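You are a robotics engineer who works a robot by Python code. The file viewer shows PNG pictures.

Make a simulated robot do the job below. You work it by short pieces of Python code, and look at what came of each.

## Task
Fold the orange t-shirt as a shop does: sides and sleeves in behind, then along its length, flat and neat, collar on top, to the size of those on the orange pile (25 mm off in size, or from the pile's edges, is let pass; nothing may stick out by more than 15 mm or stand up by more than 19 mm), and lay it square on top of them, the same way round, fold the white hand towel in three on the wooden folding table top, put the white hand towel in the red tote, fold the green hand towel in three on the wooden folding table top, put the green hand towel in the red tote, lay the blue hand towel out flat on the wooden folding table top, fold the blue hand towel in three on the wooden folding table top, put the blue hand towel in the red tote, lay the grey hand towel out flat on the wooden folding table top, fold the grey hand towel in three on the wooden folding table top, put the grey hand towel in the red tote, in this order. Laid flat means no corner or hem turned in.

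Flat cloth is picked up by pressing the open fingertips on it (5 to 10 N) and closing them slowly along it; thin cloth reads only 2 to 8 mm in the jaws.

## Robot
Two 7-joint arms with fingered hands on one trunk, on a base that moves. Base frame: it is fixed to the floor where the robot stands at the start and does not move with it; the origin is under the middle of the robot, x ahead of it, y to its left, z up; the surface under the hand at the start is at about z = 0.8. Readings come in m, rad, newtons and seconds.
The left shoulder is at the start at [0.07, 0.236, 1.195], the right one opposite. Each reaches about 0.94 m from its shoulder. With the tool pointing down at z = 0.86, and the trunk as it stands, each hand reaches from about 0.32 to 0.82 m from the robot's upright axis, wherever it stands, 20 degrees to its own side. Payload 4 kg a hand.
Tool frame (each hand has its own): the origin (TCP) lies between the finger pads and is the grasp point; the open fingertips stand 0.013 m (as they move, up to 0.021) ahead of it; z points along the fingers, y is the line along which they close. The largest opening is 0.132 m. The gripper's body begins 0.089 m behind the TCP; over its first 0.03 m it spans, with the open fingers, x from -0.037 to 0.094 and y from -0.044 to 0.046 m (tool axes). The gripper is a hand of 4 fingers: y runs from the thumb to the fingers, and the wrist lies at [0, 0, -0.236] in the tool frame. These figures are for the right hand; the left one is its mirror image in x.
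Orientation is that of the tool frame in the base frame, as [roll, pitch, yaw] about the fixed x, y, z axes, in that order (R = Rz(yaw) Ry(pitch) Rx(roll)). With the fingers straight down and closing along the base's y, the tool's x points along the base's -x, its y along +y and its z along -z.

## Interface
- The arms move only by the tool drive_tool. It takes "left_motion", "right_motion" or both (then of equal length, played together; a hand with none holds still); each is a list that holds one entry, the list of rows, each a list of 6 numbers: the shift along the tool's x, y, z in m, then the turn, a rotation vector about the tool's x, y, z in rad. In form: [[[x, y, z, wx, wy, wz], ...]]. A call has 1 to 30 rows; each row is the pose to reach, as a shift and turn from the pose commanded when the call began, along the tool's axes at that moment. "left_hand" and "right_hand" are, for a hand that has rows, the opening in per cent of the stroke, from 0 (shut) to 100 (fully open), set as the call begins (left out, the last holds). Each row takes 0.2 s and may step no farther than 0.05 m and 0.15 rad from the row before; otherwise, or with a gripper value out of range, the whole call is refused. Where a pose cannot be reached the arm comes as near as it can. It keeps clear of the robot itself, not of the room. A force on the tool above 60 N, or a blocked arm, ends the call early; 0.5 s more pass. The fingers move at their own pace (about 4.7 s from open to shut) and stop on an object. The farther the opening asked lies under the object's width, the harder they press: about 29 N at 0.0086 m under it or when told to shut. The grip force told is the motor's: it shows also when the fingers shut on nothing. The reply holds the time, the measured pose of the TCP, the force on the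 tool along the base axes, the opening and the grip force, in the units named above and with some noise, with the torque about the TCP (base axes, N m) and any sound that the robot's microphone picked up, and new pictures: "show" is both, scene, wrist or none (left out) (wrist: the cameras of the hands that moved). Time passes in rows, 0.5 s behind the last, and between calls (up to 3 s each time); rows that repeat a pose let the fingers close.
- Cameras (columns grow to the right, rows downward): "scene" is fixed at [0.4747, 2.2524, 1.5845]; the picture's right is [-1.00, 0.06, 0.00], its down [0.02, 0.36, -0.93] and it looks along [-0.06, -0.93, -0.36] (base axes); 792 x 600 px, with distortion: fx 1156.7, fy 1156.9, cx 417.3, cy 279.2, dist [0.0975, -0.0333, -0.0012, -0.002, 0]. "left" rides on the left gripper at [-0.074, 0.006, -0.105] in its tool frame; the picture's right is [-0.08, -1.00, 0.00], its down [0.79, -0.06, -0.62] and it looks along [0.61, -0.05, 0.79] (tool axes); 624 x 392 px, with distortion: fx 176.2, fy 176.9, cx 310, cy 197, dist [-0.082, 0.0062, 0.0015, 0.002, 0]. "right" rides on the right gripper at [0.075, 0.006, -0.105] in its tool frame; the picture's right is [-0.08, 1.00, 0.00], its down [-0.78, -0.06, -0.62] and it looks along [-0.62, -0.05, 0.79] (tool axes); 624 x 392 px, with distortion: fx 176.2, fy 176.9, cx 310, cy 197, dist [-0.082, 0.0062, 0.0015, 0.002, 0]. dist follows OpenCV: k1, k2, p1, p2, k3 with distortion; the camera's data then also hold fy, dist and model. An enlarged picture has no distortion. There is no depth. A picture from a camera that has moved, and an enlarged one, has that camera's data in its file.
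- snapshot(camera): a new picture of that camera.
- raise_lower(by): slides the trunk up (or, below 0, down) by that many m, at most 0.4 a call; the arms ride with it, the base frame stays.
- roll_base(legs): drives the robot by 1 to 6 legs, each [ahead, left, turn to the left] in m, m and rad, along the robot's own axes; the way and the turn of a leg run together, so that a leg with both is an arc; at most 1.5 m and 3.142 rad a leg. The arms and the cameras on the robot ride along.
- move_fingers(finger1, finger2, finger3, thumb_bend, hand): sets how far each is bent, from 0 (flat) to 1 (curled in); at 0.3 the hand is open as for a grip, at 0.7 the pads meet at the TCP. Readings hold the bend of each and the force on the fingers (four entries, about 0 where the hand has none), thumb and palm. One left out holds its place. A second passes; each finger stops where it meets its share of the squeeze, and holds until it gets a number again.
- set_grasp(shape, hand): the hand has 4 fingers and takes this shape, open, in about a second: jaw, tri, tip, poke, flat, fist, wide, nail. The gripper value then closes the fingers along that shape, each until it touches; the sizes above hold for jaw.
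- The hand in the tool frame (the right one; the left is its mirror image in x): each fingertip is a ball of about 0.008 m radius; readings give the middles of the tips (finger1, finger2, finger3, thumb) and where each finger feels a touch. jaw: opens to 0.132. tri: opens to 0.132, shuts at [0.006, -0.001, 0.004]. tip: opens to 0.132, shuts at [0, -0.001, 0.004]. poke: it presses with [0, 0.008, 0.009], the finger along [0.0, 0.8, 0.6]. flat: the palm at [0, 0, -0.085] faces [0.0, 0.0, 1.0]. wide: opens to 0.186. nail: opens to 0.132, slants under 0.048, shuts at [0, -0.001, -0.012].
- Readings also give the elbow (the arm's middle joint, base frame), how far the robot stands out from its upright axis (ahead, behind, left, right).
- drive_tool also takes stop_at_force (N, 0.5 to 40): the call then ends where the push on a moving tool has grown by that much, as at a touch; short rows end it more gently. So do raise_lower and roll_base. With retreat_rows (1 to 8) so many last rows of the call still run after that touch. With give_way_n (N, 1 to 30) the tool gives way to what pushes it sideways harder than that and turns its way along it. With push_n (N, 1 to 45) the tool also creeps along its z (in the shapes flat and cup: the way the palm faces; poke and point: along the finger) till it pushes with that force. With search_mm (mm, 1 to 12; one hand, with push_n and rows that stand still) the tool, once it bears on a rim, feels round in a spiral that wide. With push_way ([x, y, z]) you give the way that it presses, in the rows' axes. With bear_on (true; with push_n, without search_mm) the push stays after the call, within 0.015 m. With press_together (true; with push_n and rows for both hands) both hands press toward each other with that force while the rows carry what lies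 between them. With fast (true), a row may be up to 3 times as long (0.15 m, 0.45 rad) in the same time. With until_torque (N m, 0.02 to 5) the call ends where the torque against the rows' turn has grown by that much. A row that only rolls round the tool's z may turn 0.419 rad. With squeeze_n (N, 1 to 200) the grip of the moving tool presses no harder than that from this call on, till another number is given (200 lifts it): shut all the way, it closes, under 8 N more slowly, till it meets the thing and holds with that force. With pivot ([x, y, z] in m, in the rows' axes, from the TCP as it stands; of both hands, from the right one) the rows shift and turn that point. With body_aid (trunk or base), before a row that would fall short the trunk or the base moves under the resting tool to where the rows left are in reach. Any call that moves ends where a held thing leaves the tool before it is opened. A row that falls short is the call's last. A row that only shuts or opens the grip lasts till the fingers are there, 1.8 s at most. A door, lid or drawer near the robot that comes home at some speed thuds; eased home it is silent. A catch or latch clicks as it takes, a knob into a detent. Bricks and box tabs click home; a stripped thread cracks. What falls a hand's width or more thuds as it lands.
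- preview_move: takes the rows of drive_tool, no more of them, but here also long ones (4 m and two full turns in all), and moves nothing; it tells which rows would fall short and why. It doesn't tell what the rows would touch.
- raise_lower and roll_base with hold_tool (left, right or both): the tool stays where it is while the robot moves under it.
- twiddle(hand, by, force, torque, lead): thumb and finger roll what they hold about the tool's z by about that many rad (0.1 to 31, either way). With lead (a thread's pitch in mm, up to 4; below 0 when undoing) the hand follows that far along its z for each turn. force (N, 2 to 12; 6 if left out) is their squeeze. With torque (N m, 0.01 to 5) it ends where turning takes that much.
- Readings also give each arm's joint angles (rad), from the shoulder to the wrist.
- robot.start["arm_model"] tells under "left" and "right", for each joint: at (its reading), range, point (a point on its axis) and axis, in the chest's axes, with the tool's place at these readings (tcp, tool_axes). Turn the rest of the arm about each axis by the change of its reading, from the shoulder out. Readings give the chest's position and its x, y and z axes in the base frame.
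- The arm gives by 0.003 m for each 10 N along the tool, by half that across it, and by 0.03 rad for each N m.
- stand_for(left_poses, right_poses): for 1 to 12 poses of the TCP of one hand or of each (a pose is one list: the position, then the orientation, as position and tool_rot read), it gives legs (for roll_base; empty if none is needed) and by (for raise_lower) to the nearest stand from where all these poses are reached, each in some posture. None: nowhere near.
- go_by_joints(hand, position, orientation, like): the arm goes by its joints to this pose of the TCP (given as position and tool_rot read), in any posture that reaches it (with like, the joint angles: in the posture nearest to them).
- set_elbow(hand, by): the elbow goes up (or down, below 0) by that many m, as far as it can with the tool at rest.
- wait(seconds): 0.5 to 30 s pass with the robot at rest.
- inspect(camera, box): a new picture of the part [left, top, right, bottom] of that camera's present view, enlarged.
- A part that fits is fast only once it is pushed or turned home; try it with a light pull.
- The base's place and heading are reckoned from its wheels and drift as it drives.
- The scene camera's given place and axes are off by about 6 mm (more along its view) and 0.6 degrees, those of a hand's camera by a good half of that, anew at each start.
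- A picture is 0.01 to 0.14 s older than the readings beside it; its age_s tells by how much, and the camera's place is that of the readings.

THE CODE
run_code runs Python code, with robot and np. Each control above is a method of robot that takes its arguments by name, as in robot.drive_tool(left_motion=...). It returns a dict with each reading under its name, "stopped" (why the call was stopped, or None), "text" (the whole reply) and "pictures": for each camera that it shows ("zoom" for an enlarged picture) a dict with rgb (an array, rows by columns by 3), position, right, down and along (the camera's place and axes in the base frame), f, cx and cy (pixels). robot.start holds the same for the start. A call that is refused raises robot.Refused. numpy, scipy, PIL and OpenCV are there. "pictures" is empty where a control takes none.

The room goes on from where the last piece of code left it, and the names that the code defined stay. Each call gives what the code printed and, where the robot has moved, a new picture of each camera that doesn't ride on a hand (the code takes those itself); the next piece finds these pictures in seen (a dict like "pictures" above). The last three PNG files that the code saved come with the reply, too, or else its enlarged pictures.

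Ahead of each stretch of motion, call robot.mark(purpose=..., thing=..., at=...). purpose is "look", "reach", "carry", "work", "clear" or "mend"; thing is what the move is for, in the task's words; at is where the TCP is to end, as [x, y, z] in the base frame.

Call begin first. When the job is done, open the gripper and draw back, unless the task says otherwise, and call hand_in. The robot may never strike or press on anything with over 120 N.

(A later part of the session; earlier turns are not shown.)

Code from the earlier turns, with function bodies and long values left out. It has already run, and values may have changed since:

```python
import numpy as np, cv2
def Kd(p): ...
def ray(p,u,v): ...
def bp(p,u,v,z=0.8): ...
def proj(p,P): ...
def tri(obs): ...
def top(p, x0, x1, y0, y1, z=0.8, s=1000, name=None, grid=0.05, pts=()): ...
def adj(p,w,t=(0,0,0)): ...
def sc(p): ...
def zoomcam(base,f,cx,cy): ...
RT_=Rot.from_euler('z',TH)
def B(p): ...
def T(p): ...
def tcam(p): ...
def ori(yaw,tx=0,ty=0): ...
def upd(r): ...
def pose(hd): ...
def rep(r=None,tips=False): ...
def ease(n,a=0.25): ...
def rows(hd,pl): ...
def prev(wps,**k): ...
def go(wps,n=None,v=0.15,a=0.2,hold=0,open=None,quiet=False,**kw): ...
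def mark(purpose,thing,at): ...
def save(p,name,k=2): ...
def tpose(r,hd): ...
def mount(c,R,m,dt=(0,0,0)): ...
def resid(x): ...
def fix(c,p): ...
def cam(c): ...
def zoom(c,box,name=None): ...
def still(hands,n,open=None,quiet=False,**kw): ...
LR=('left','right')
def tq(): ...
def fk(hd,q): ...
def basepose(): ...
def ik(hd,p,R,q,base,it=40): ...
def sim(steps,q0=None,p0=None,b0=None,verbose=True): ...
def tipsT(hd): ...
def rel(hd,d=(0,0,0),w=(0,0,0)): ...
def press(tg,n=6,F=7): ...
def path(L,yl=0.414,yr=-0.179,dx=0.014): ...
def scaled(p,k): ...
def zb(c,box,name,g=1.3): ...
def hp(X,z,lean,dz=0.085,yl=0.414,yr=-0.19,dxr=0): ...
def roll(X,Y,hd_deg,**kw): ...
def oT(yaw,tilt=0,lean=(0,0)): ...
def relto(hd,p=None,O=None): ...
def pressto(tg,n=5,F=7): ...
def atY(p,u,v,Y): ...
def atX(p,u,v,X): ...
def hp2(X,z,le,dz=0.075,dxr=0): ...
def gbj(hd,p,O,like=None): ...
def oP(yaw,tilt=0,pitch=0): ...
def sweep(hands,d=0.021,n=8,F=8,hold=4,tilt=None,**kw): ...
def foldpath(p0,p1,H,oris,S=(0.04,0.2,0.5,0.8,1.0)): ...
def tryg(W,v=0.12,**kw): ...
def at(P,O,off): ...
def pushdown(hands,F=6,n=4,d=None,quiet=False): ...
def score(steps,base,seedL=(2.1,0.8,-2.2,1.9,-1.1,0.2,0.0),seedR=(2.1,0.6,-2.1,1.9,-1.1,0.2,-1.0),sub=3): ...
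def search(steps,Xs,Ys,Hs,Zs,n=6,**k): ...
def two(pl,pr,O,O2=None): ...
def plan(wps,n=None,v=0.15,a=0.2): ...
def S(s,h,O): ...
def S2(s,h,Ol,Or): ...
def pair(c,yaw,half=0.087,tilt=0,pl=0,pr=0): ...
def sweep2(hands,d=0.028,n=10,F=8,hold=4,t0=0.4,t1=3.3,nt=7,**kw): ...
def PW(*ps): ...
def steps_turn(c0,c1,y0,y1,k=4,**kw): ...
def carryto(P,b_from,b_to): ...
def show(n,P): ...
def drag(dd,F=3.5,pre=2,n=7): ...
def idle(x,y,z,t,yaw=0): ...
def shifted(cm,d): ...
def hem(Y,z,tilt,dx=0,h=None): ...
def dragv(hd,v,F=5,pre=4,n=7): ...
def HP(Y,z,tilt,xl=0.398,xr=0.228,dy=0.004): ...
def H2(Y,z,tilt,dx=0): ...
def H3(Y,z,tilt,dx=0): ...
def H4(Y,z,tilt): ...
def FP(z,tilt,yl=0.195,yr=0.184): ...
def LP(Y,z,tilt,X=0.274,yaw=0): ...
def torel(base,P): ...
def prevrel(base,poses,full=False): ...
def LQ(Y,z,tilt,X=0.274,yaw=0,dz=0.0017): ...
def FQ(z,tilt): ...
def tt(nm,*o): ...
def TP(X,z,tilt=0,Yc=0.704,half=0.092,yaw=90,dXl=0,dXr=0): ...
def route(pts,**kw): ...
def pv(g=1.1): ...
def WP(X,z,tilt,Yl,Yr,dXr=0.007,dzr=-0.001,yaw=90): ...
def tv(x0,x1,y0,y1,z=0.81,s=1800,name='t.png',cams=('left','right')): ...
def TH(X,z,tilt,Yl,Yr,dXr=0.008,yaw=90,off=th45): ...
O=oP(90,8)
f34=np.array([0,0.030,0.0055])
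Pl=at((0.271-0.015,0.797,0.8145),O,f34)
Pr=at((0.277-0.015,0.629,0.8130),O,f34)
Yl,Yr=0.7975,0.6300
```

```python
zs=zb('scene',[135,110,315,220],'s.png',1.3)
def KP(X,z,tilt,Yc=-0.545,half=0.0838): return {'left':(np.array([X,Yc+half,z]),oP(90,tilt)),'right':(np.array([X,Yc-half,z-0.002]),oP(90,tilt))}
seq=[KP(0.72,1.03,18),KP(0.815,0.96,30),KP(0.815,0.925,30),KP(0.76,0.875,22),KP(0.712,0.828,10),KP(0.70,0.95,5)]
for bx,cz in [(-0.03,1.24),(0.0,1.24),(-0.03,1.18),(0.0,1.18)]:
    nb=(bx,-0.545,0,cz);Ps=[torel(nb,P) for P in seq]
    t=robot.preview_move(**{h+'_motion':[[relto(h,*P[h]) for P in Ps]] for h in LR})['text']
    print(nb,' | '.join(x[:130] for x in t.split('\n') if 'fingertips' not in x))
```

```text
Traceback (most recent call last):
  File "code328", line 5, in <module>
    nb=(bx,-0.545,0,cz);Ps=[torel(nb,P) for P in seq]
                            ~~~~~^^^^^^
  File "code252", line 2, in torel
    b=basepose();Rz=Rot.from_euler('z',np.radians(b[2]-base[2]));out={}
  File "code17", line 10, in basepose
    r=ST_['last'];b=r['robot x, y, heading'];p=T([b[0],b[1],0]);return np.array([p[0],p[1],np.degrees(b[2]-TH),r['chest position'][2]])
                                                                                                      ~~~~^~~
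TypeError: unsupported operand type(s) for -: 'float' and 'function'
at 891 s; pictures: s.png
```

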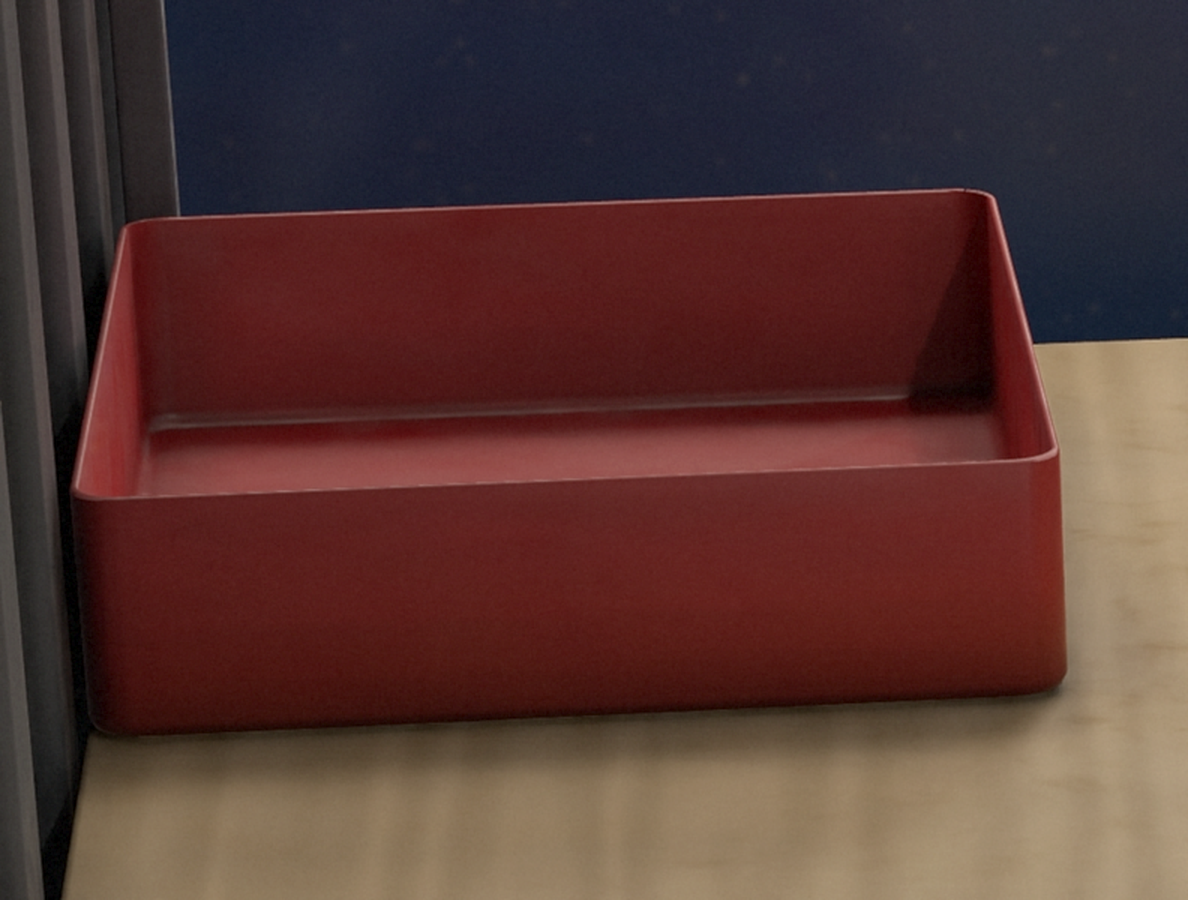

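```python
THP=TH;TH=float(RT_.as_rotvec()[2]);print(np.degrees(TH),basepose())
fl=bp(zs,130,735,0.801);fr=bp(zs,1030,693,0.801);print('foot',fl.round(3),fr.round(3))
print('rim',atY(zs,110,498,fl[1]).round(3),atY(zs,1020,459,fr[1]).round(3))
for (u,v) in[(74,490),(1058,450),(122,230),(995,198),(165,218),(950,190)]: print((u,v),bp(zs,u,v,0.892).round(3))
for bx,cz in [(-0.03,1.24),(0.0,1.24),(-0.03,1.18),(0.0,1.18)]:
    nb=(bx,-0.545,0,cz);Ps=[torel(nb,P) for P in seq]
    t=robot.preview_move(**{h+'_motion':[[relto(h,*P[h]) for P in Ps]] for h in LR})['text']
    print(nb,' | '.join(x[:130] for x in t.split('\n') if 'fingertips' not in x))
```

```text
5.25 [-0.11060662  0.71974005 -0.95281654  1.2398    ]
foot [ 0.852 -0.348  0.801] [ 0.548 -0.353  0.801]
rim [ 0.852 -0.348  0.884] [ 0.549 -0.353  0.884]
(74, 490) [ 0.862 -0.329  0.892]
(1058, 450) [ 0.537 -0.334  0.892]
(122, 230) [ 0.865 -0.697  0.892]
(995, 198) [ 0.538 -0.703  0.892]
(165, 218) [ 0.85  -0.714  0.892]
(950, 190) [ 0.554 -0.719  0.892]
(-0.03, -0.545, 0, 1.24) every row is in reach
(0.0, -0.545, 0, 1.24) every row is in reach
(-0.03, -0.545, 0, 1.18) left hand would fall short: row 6 (row 6: the arm would meet the other arm; short by 0.018 m and 0.017 rad; another posture of the
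(0.0, -0.545, 0, 1.18) every row is in reach
at 891 s; pictures: scene
```

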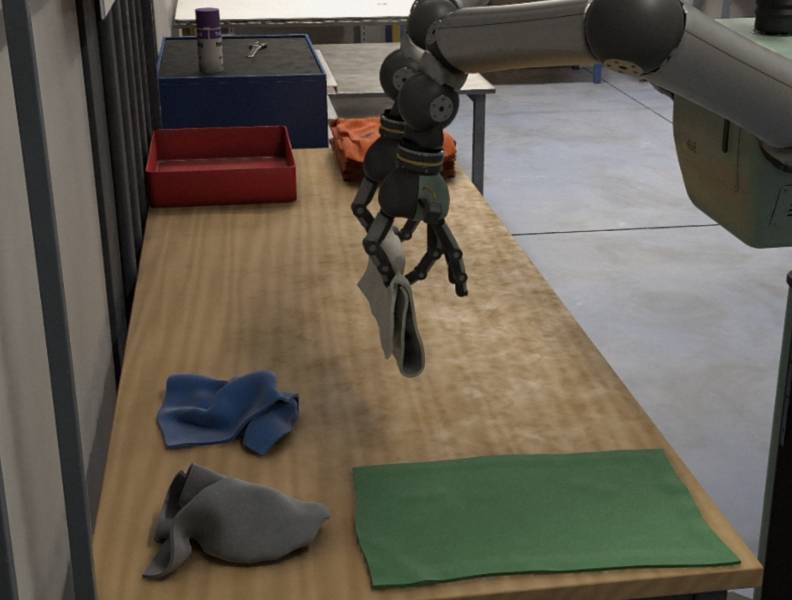

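```python
seq=[KP(0.72,1.03,18),KP(0.815,0.96,30),KP(0.815,0.925,30),KP(0.76,0.875,22),KP(0.712,0.828,10),KP(0.66,0.95,5)]
nb=(-0.02,-0.48,0,1.24);Ps=[torel(nb,P) for P in seq]
t=robot.preview_move(**{h+'_motion':[[relto(h,*P[h]) for P in Ps]] for h in LR})['text'];print(t[:300])
assert 'every row' in t
route([(-0.025,-0.48,0)])
zs=zb('scene',[130,0,430,225],'s.png',1.1);zl=zb('left',None,'l.png',1.1);zr=zb('right',None,'r.png',1.1)
```

```text
left hand would fall short: row 3 (row 3: joint 3 at its end (1 is at the shoulder); short by 0.012 m and 0.0 rad; another posture of the arm reaches the last pose; with body_aid the robot looks for a place from which the rows are in reach)
left fingertips at the last pose, as now bent (base frame):
Traceback (most recent call last):
  File "code330", line 4, in <module>
    assert 'every row' in t
           ^^^^^^^^^^^^^^^^
AssertionError
at 891 s; pictures: scene
```

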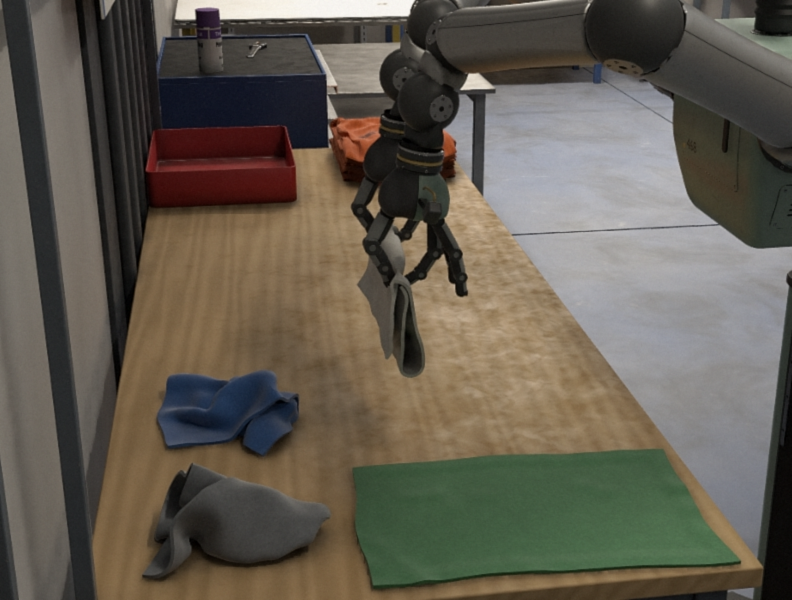

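```python
Yc=-0.525
seq=[KP(0.72,1.03,20,Yc),KP(0.815,0.96,35,Yc),KP(0.815,0.925,35,Yc),KP(0.76,0.875,24,Yc),KP(0.712,0.828,10,Yc),KP(0.66,0.95,5,Yc)]
nb=(-0.025,-0.48,0,1.24);Ps=[torel(nb,P) for P in seq]
t=robot.preview_move(**{h+'_motion':[[relto(h,*P[h]) for P in Ps]] for h in LR})['text'];print(t[:300])
assert 'every row' in t
route([(-0.025,-0.48,0)])
zs=zb('scene',[130,0,430,225],'s.png',1.1);zl=zb('left',None,'l.png',1.1);zr=zb('right',None,'r.png',1.1)
```

```text
every row is in reach
left fingertips at the last pose, as now bent (base frame): [[0.426, 0.814, 0.939], [0.498, 0.797, 0.944], [0.429, 0.768, 0.939], [0.519, 0.798, 0.948]]
right fingertips at the last pose, as now bent (base frame): [[0.441, 0.601, 0.936], [0.506, 0.629, 0.943], [0.438, 0.647, 0.
t 896.8 stopped None base [0.0241, -0.5009, 0.089] chest z 1.2398
  left [ 0.5617 -0.41    1.0382] z [ 0.14  0.   -0.99] y [-0.99 -0.01 -0.14] F [-0.3 -0.6  1.1] w 0.0084 g 13.4 ff [0.0, 0.1, 0.0, 0.1, 0.0, 0.0] q [ 2.09  0.33 -1.99  1.64 -1.25  0.33 -0.27] elb [ 0.35 -0.18  1.4 ]
  right [ 0.5637 -0.5773  1.0361] z [ 0.14 -0.01 -0.99] y [-0.99 -0.01 -0.14] F [-0.1  0.9 -0.3] w 0.0119 g 13.6 ff [0.1, 0.1, 0.1, 0.0, 0.0, 0.0] q [ 2.1   0.29 -2.02  1.62 -1.23  0.35 -0.28] elb [ 0.35 -0.81  1.4 ]
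base now [-0.022 -0.501 -0.151  1.24 ]
at 897 s; pictures: scene, s.png, l.png, r.png
```

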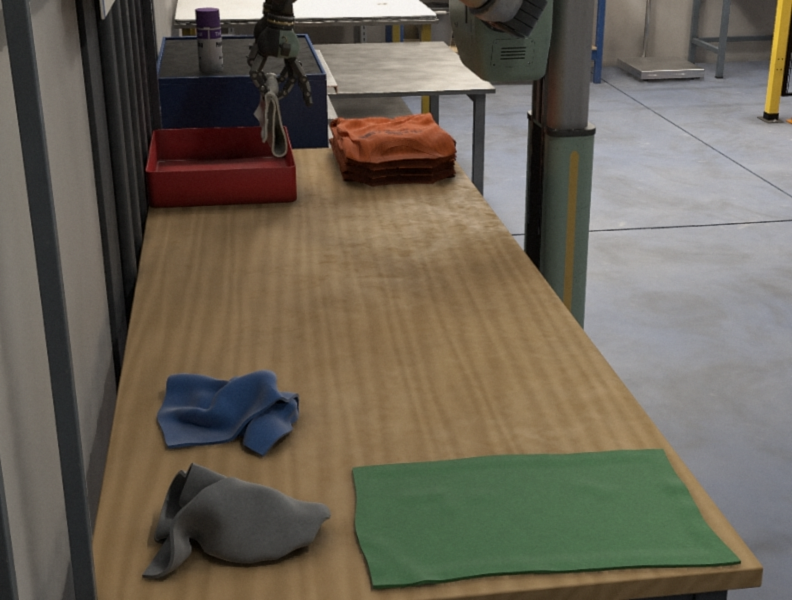

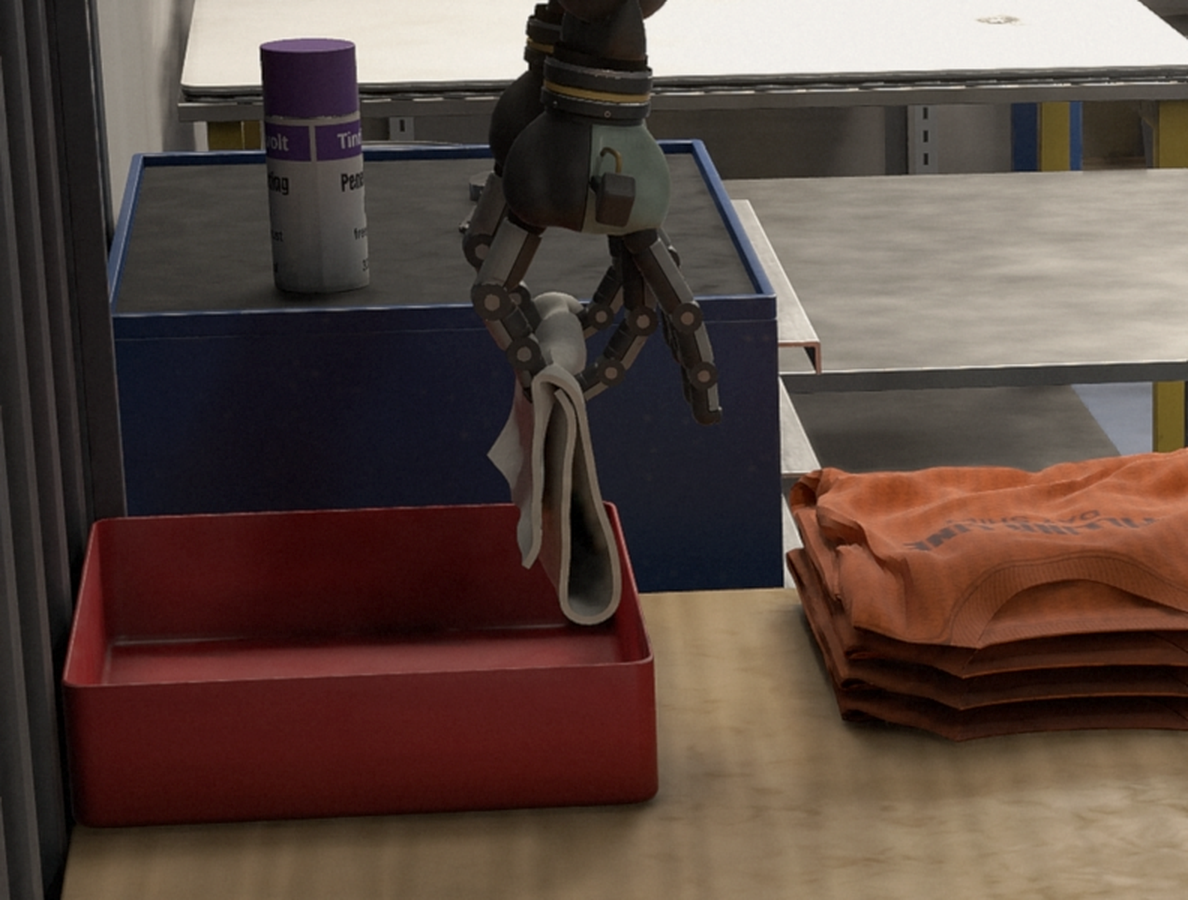

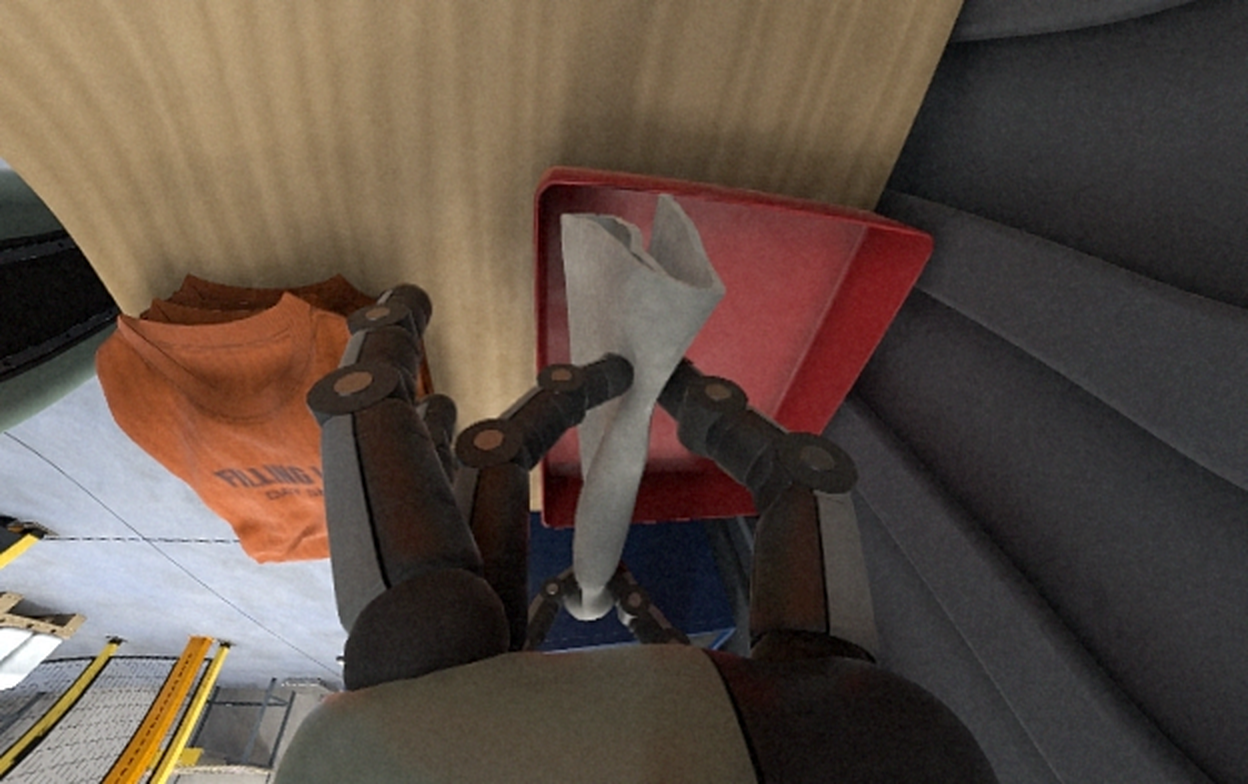

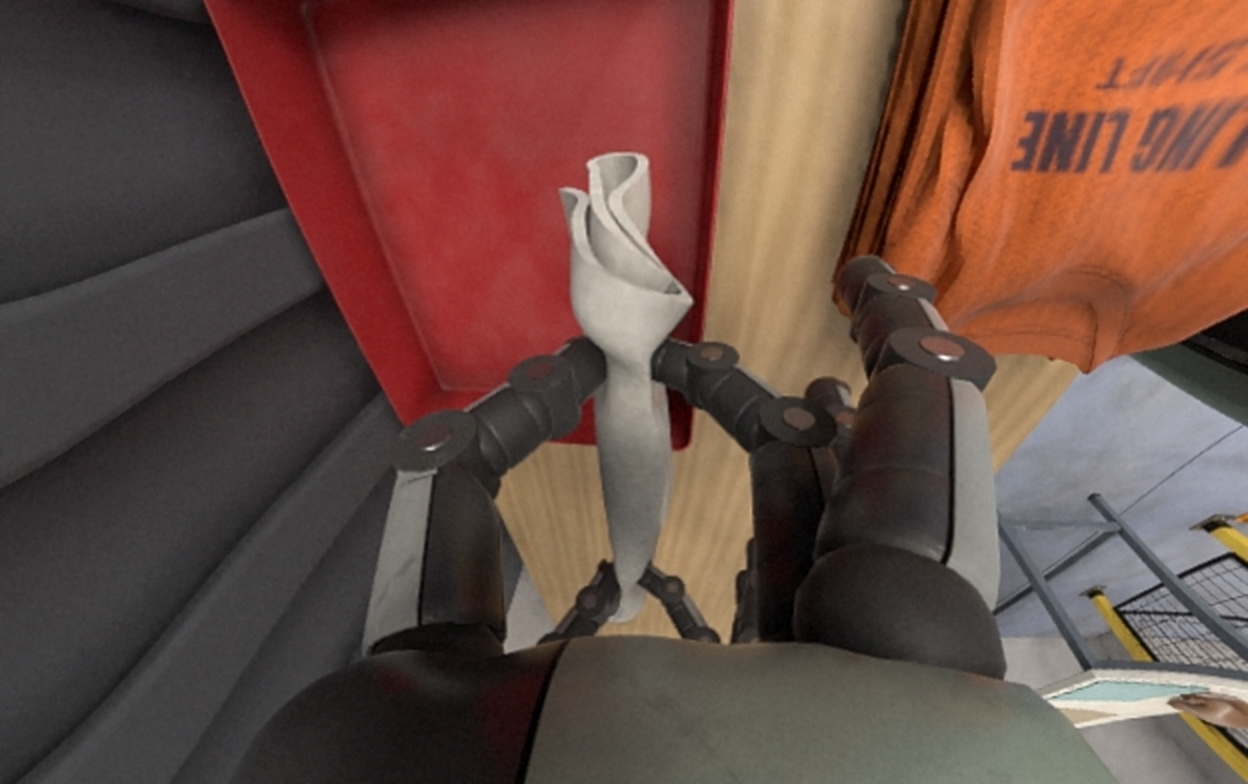

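```python
print('L rim',[bp(zl,u,v,0.885).round(3).tolist() for u,v in [(537,200),(600,187),(900,232),(932,240),(840,405),(541,520),(650,521)]])
print('R rim',[bp(zr,u,v,0.885).round(3).tolist() for u,v in [(733,5),(704,330),(692,440),(600,445),(206,5),(300,225),(400,420)]])
print('bottom',atY(zs,590,625,-0.365).round(3),'flap',atY(zs,530,568,-0.365).round(3),'top',atY(zs,552,368,-0.365).round(3),proj(zs,tipsT('left')).round(0))
```

```text
L rim [[0.523, -0.376, 0.885], [0.563, -0.366, 0.885], [0.81, -0.373, 0.885], [0.848, -0.375, 0.885], [0.849, -0.559, 0.885], [0.51, -0.737, 0.885], [0.655, -0.759, 0.885]]
R rim [[0.52, -0.701, 0.885], [0.524, -0.511, 0.885], [0.526, -0.389, 0.885], [0.622, -0.374, 0.885], [0.857, -0.762, 0.885], [0.858, -0.611, 0.885], [0.862, -0.393, 0.885]]
bottom [ 0.57  -0.365  0.904] flap [ 0.603 -0.365  0.938] top [ 0.586 -0.365  1.052] [[731. 406.]
 [602. 384.]
 [724. 387.]
 [566. 377.]]
at 897 s; pictures: none, as the robot has not moved
```

```python
Yc=-0.55
mark('carry','white hand towel',(0.705,Yc,0.83))
tryg(PW(KP(0.70,1.03,18,-0.53),KP(0.79,0.99,30,Yc),KP(0.812,0.948,34,Yc)),v=0.13)
zs=zb('scene',[135,40,335,215],'s.png',1.2);zl=zb('left',[170,50,470,250],'l.png',1.2);zr=zb('right',[160,45,460,245],'r.png',1.2)
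```

```text
t 900.1 stopped None base [0.0242, -0.501, 0.089] chest z 1.2398
  left [ 0.8133 -0.4688  0.9481] z [ 0.56 -0.   -0.83] y [-0.83  0.   -0.56] F [-0.6 -1.9  1.1] w 0.0079 g 13.9 ff [0.0, 0.0, 0.0, 0.1, 0.0, 0.0] q [ 1.71 -0.11 -2.23  0.69 -0.83  0.12 -0.57] elb [ 0.39 -0.33  1.27]
  right [ 0.8128 -0.6341  0.9452] z [ 0.56  0.   -0.83] y [-0.83 -0.   -0.56] F [0.3 2.2 0.1] w 0.0121 g 14.3 ff [0.0, 0.0, 0.0, 0.0, 0.0, 0.1] q [ 1.76  0.16 -2.19  0.93 -0.79  0.04 -0.66] elb [ 0.39 -0.77  1.29]
at 901 s; pictures: scene, s.png, l.png, r.png
```

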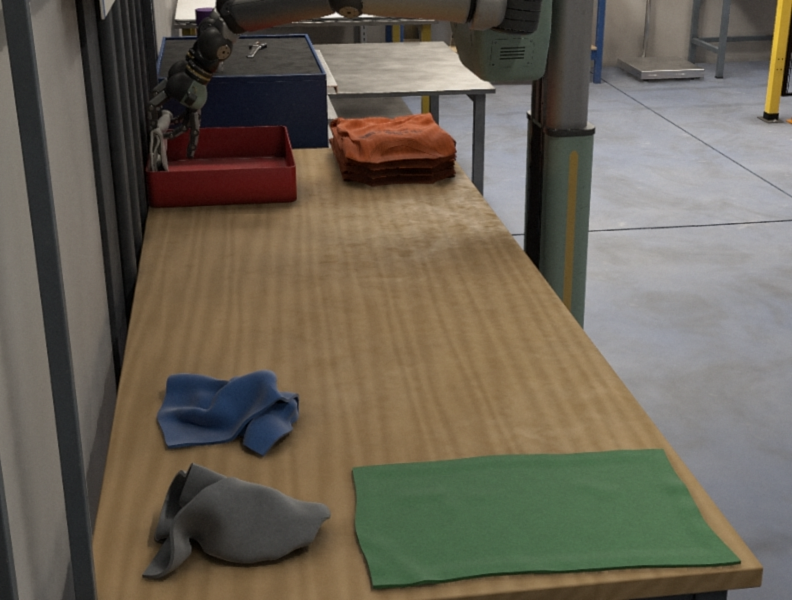

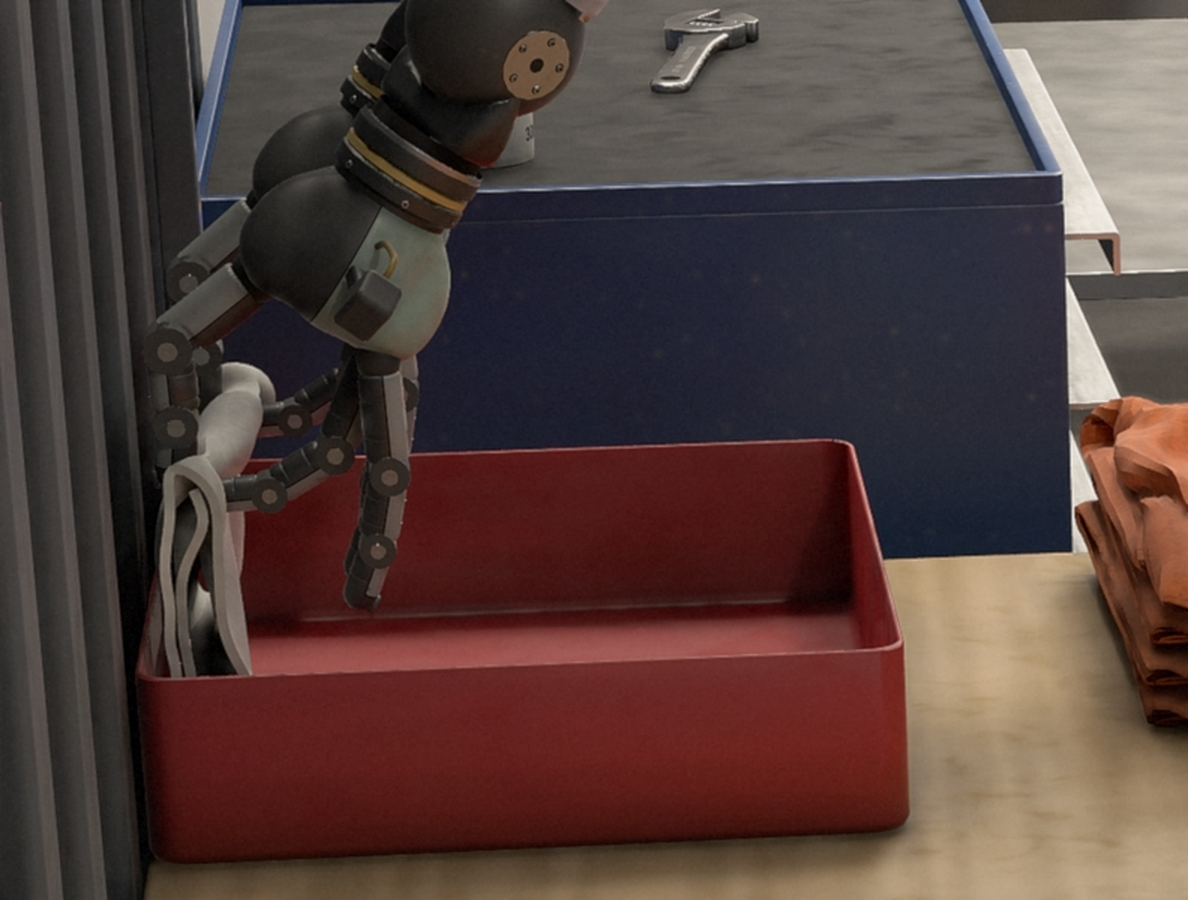

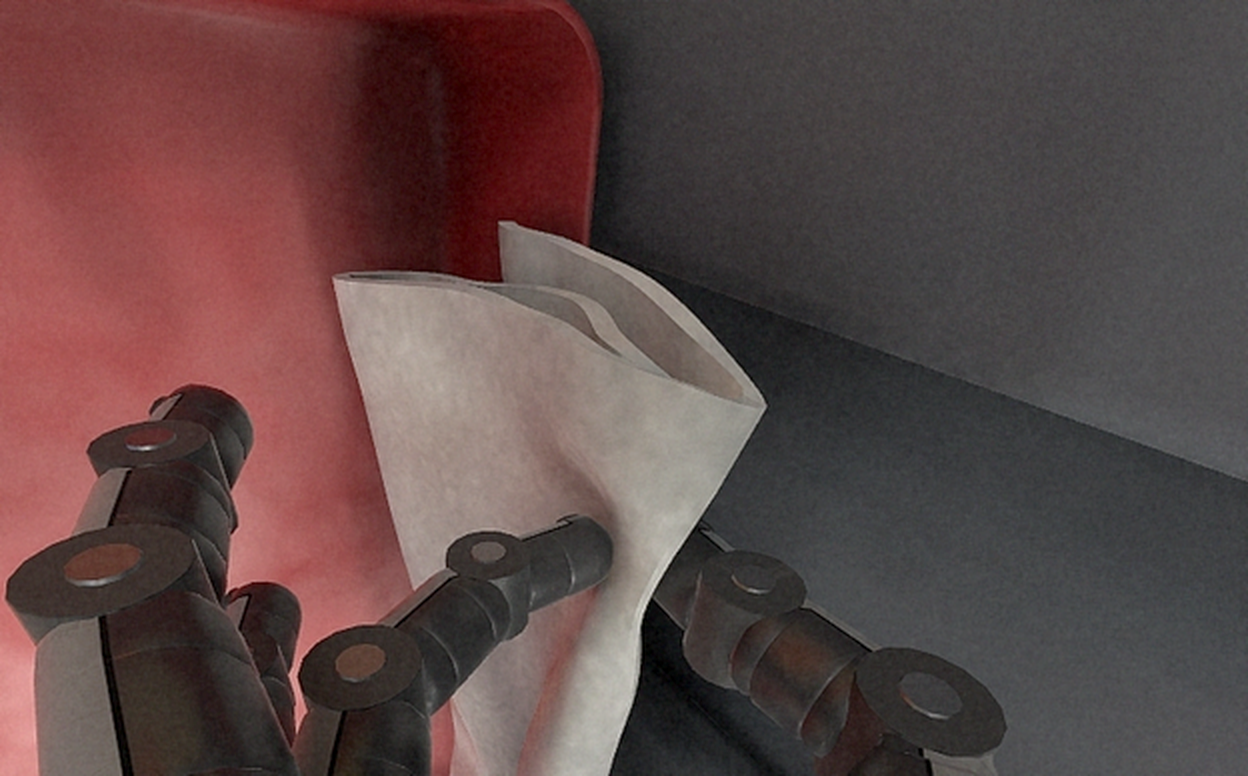

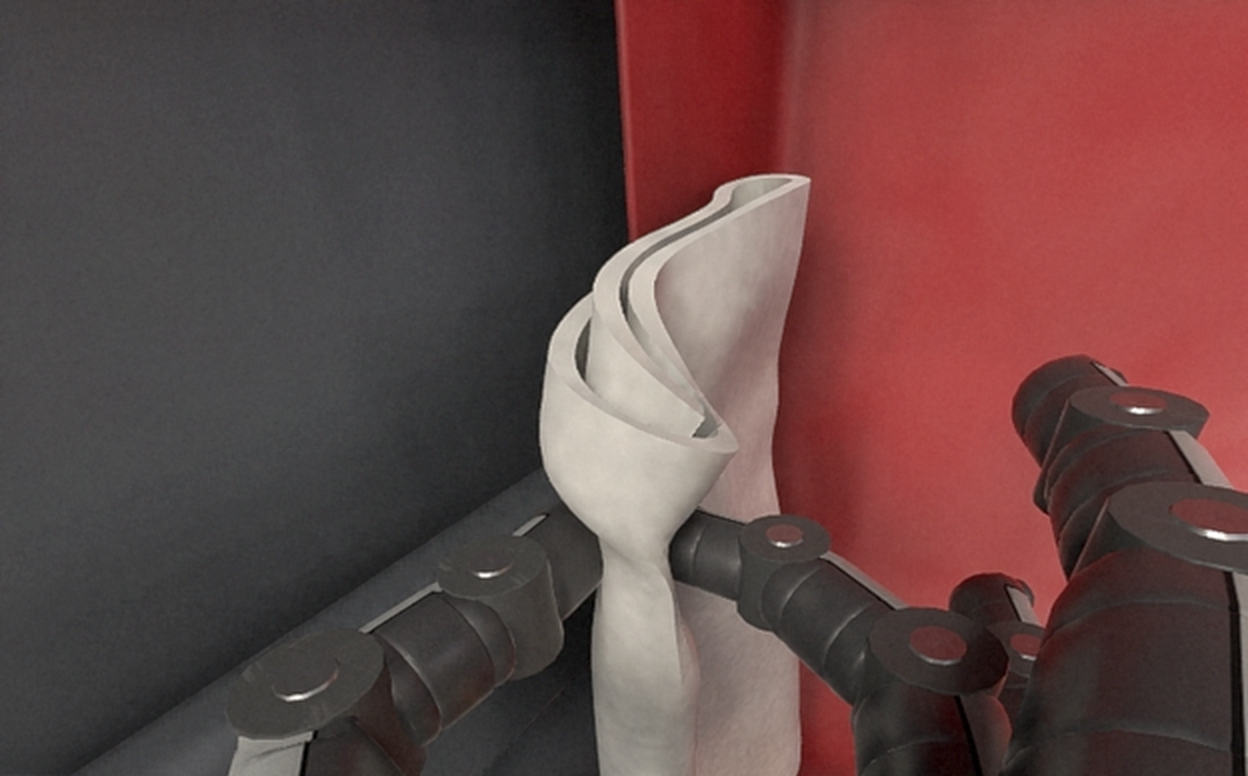

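```python
tryg(PW(KP(0.803,0.932,31,Yc,0.083),KP(0.772,0.912,25,Yc,0.083),KP(0.738,0.885,18,Yc,0.083),KP(0.714,0.855,12,Yc,0.083),KP(0.706,0.833,8,Yc,0.083)),v=0.09)
zl=zb('left',[170,50,470,250],'l.png',1.2);zr=zb('right',[160,45,460,245],'r.png',1.2)
```

```text
t 903.4 stopped None base [0.0242, -0.501, 0.089] chest z 1.2398
  left [ 0.7067 -0.4677  0.8329] z [ 0.14  0.   -0.99] y [-0.99 -0.   -0.14] F [-0.8 -1.7  1.1] w 0.0073 g 14.3 ff [0.0, 0.0, 0.1, 0.0, 0.1, 0.0] q [ 1.52 -0.27 -2.44  0.37 -0.99  0.64 -0.64] elb [ 0.38 -0.38  1.2 ]
  right [ 0.7063 -0.6329  0.8312] z [ 0.15  0.   -0.99] y [-0.99 -0.   -0.15] F [-0.1  1.9  0.2] w 0.0103 g 13.7 ff [0.0, 0.0, 0.0, 0.0, 0.1, 0.0] q [ 1.61  0.07 -2.23  0.77 -1.    0.37 -0.72] elb [ 0.4  -0.73  1.23]
at 903 s; pictures: scene, l.png, r.png
```

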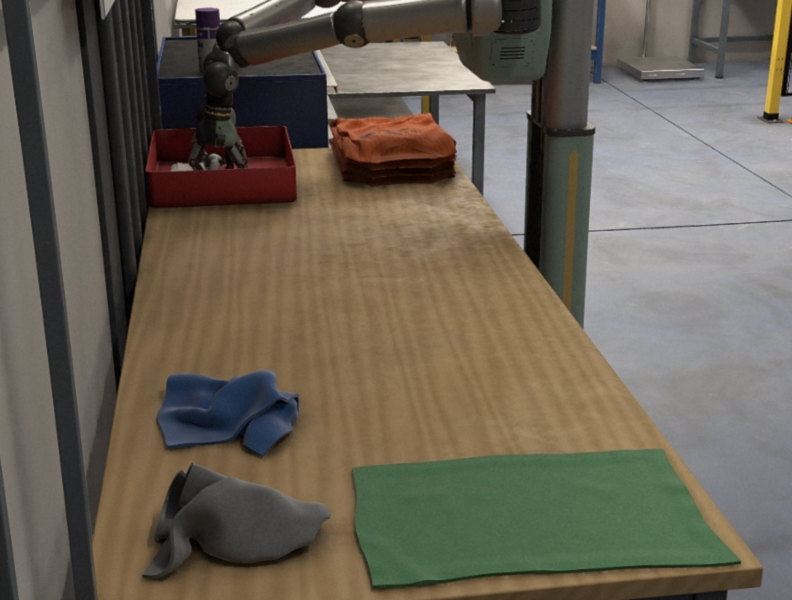

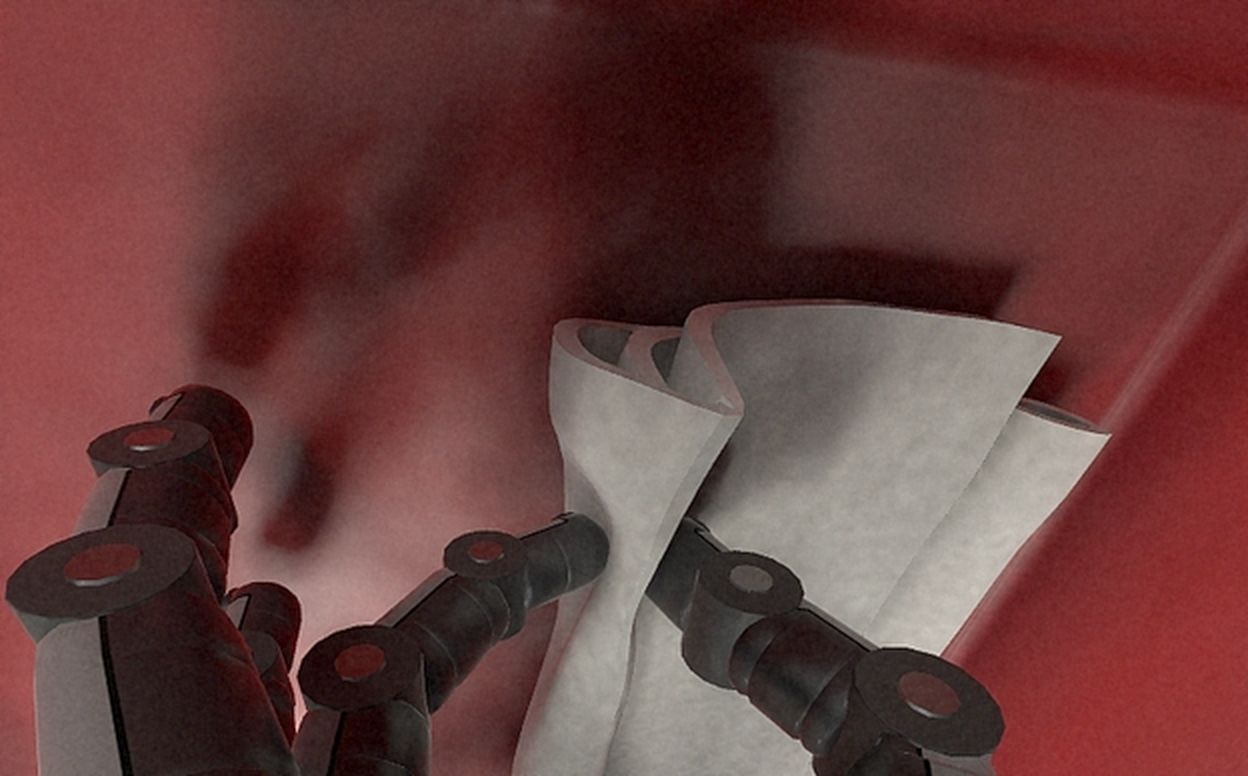

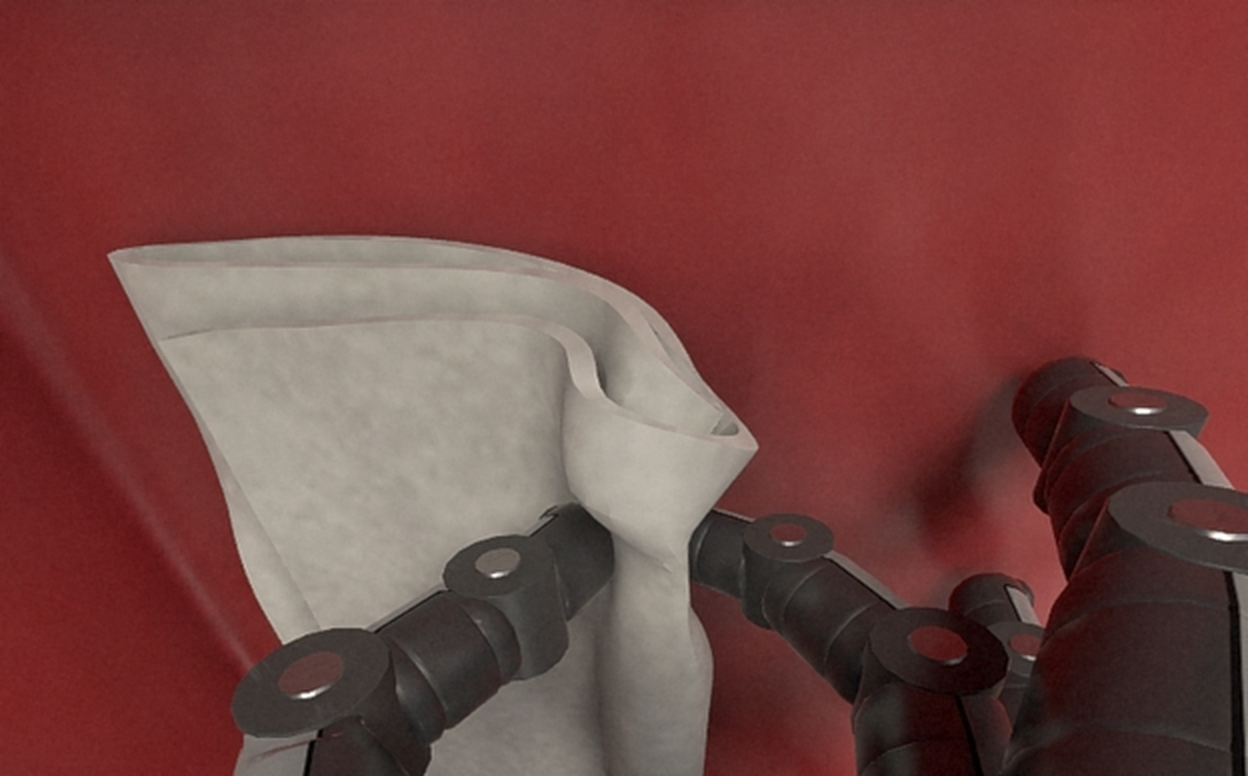

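```python
mark('clear','white hand towel',(0.62,Yc,1.0))
go(PW(KP(0.704,0.835,6,Yc,0.083)),n=4,open=40,quiet=True,squeeze_n=200)
zl=zb('left',[170,50,470,250],'l.png',1.2);zr=zb('right',[160,45,460,245],'r.png',1.2)
```

```text
at 906 s; pictures: scene, l.png, r.png
```

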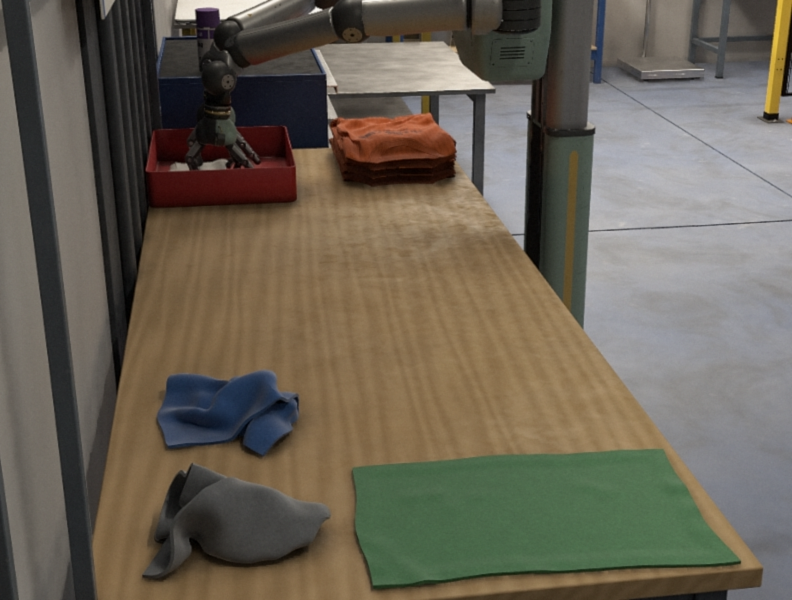

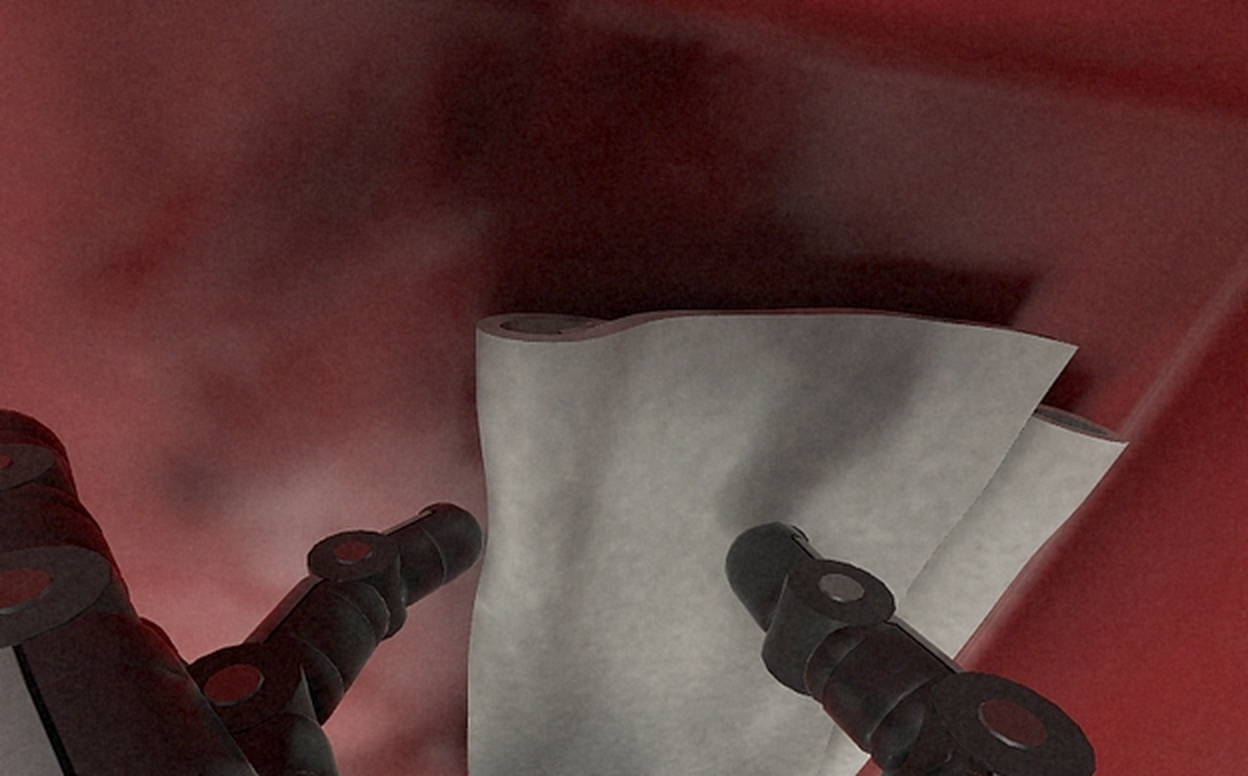

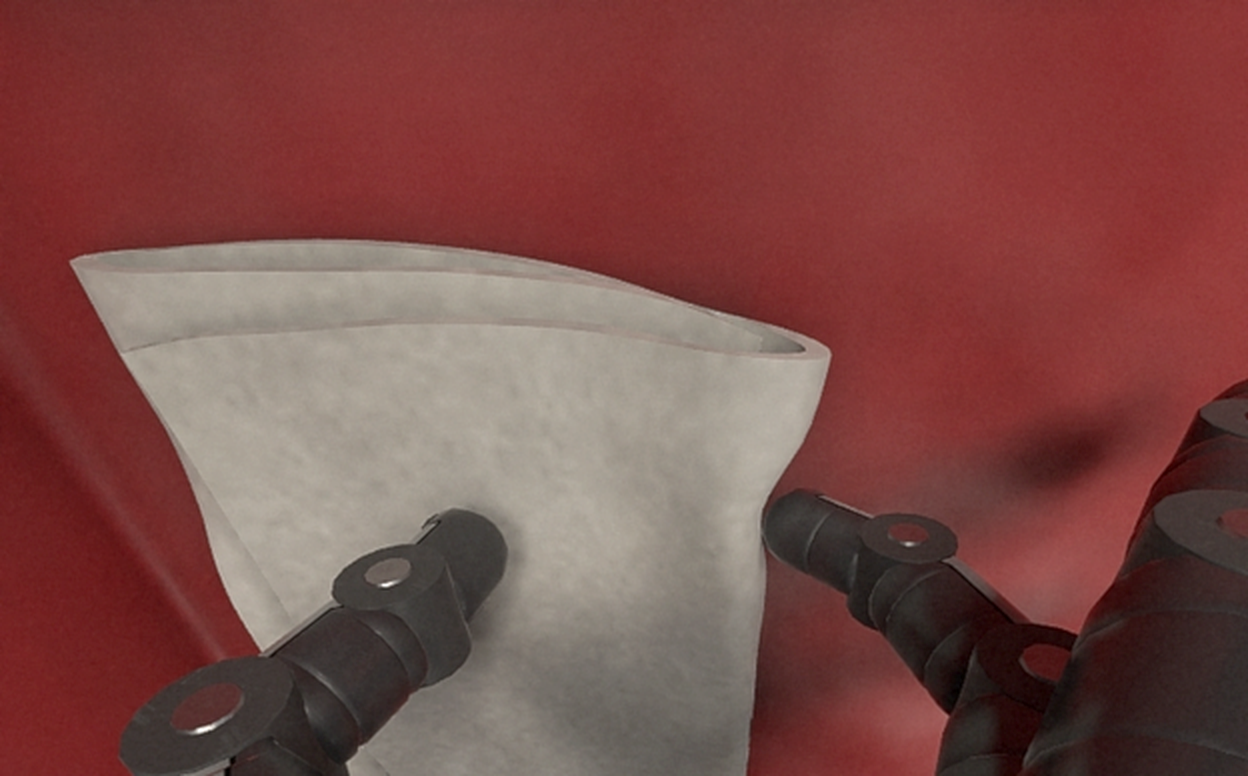

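```python
tryg(PW(KP(0.688,0.855,6,Yc,0.083),KP(0.66,0.92,4,-0.53,0.086),KP(0.61,0.975,0,-0.505,0.09)),v=0.16)
tv(0.48,0.90,-0.80,-0.32,z=0.82,s=1500);zs=zb('scene',[135,110,315,220],'s.png',1.2)
```

```text
t 908.0 stopped None base [0.0242, -0.501, 0.089] chest z 1.24
  left [ 0.6081 -0.4143  0.9752] z [-0.    0.01 -1.  ] y [-1.  0.  0.] F [-0.2  0.1  0.9] w 0.0526 g 0.0 ff [0.0, 0.0, 0.0, 0.1, 0.0, 0.1] q [ 1.93  0.16 -2.1   1.23 -1.25  0.48 -0.51] elb [ 0.38 -0.24  1.35]
  right [ 0.6092 -0.5941  0.9733] z [-0.  0. -1.] y [-1.  0.  0.] F [-0.1  0.4  0.4] w 0.053 g 0.1 ff [0.0, 0.1, 0.0, 0.1, 0.0, 0.0] q [ 1.92  0.19 -2.08  1.24 -1.26  0.46 -0.53] elb [ 0.38 -0.77  1.34]
at 908 s; pictures: scene, t.png, s.png
```

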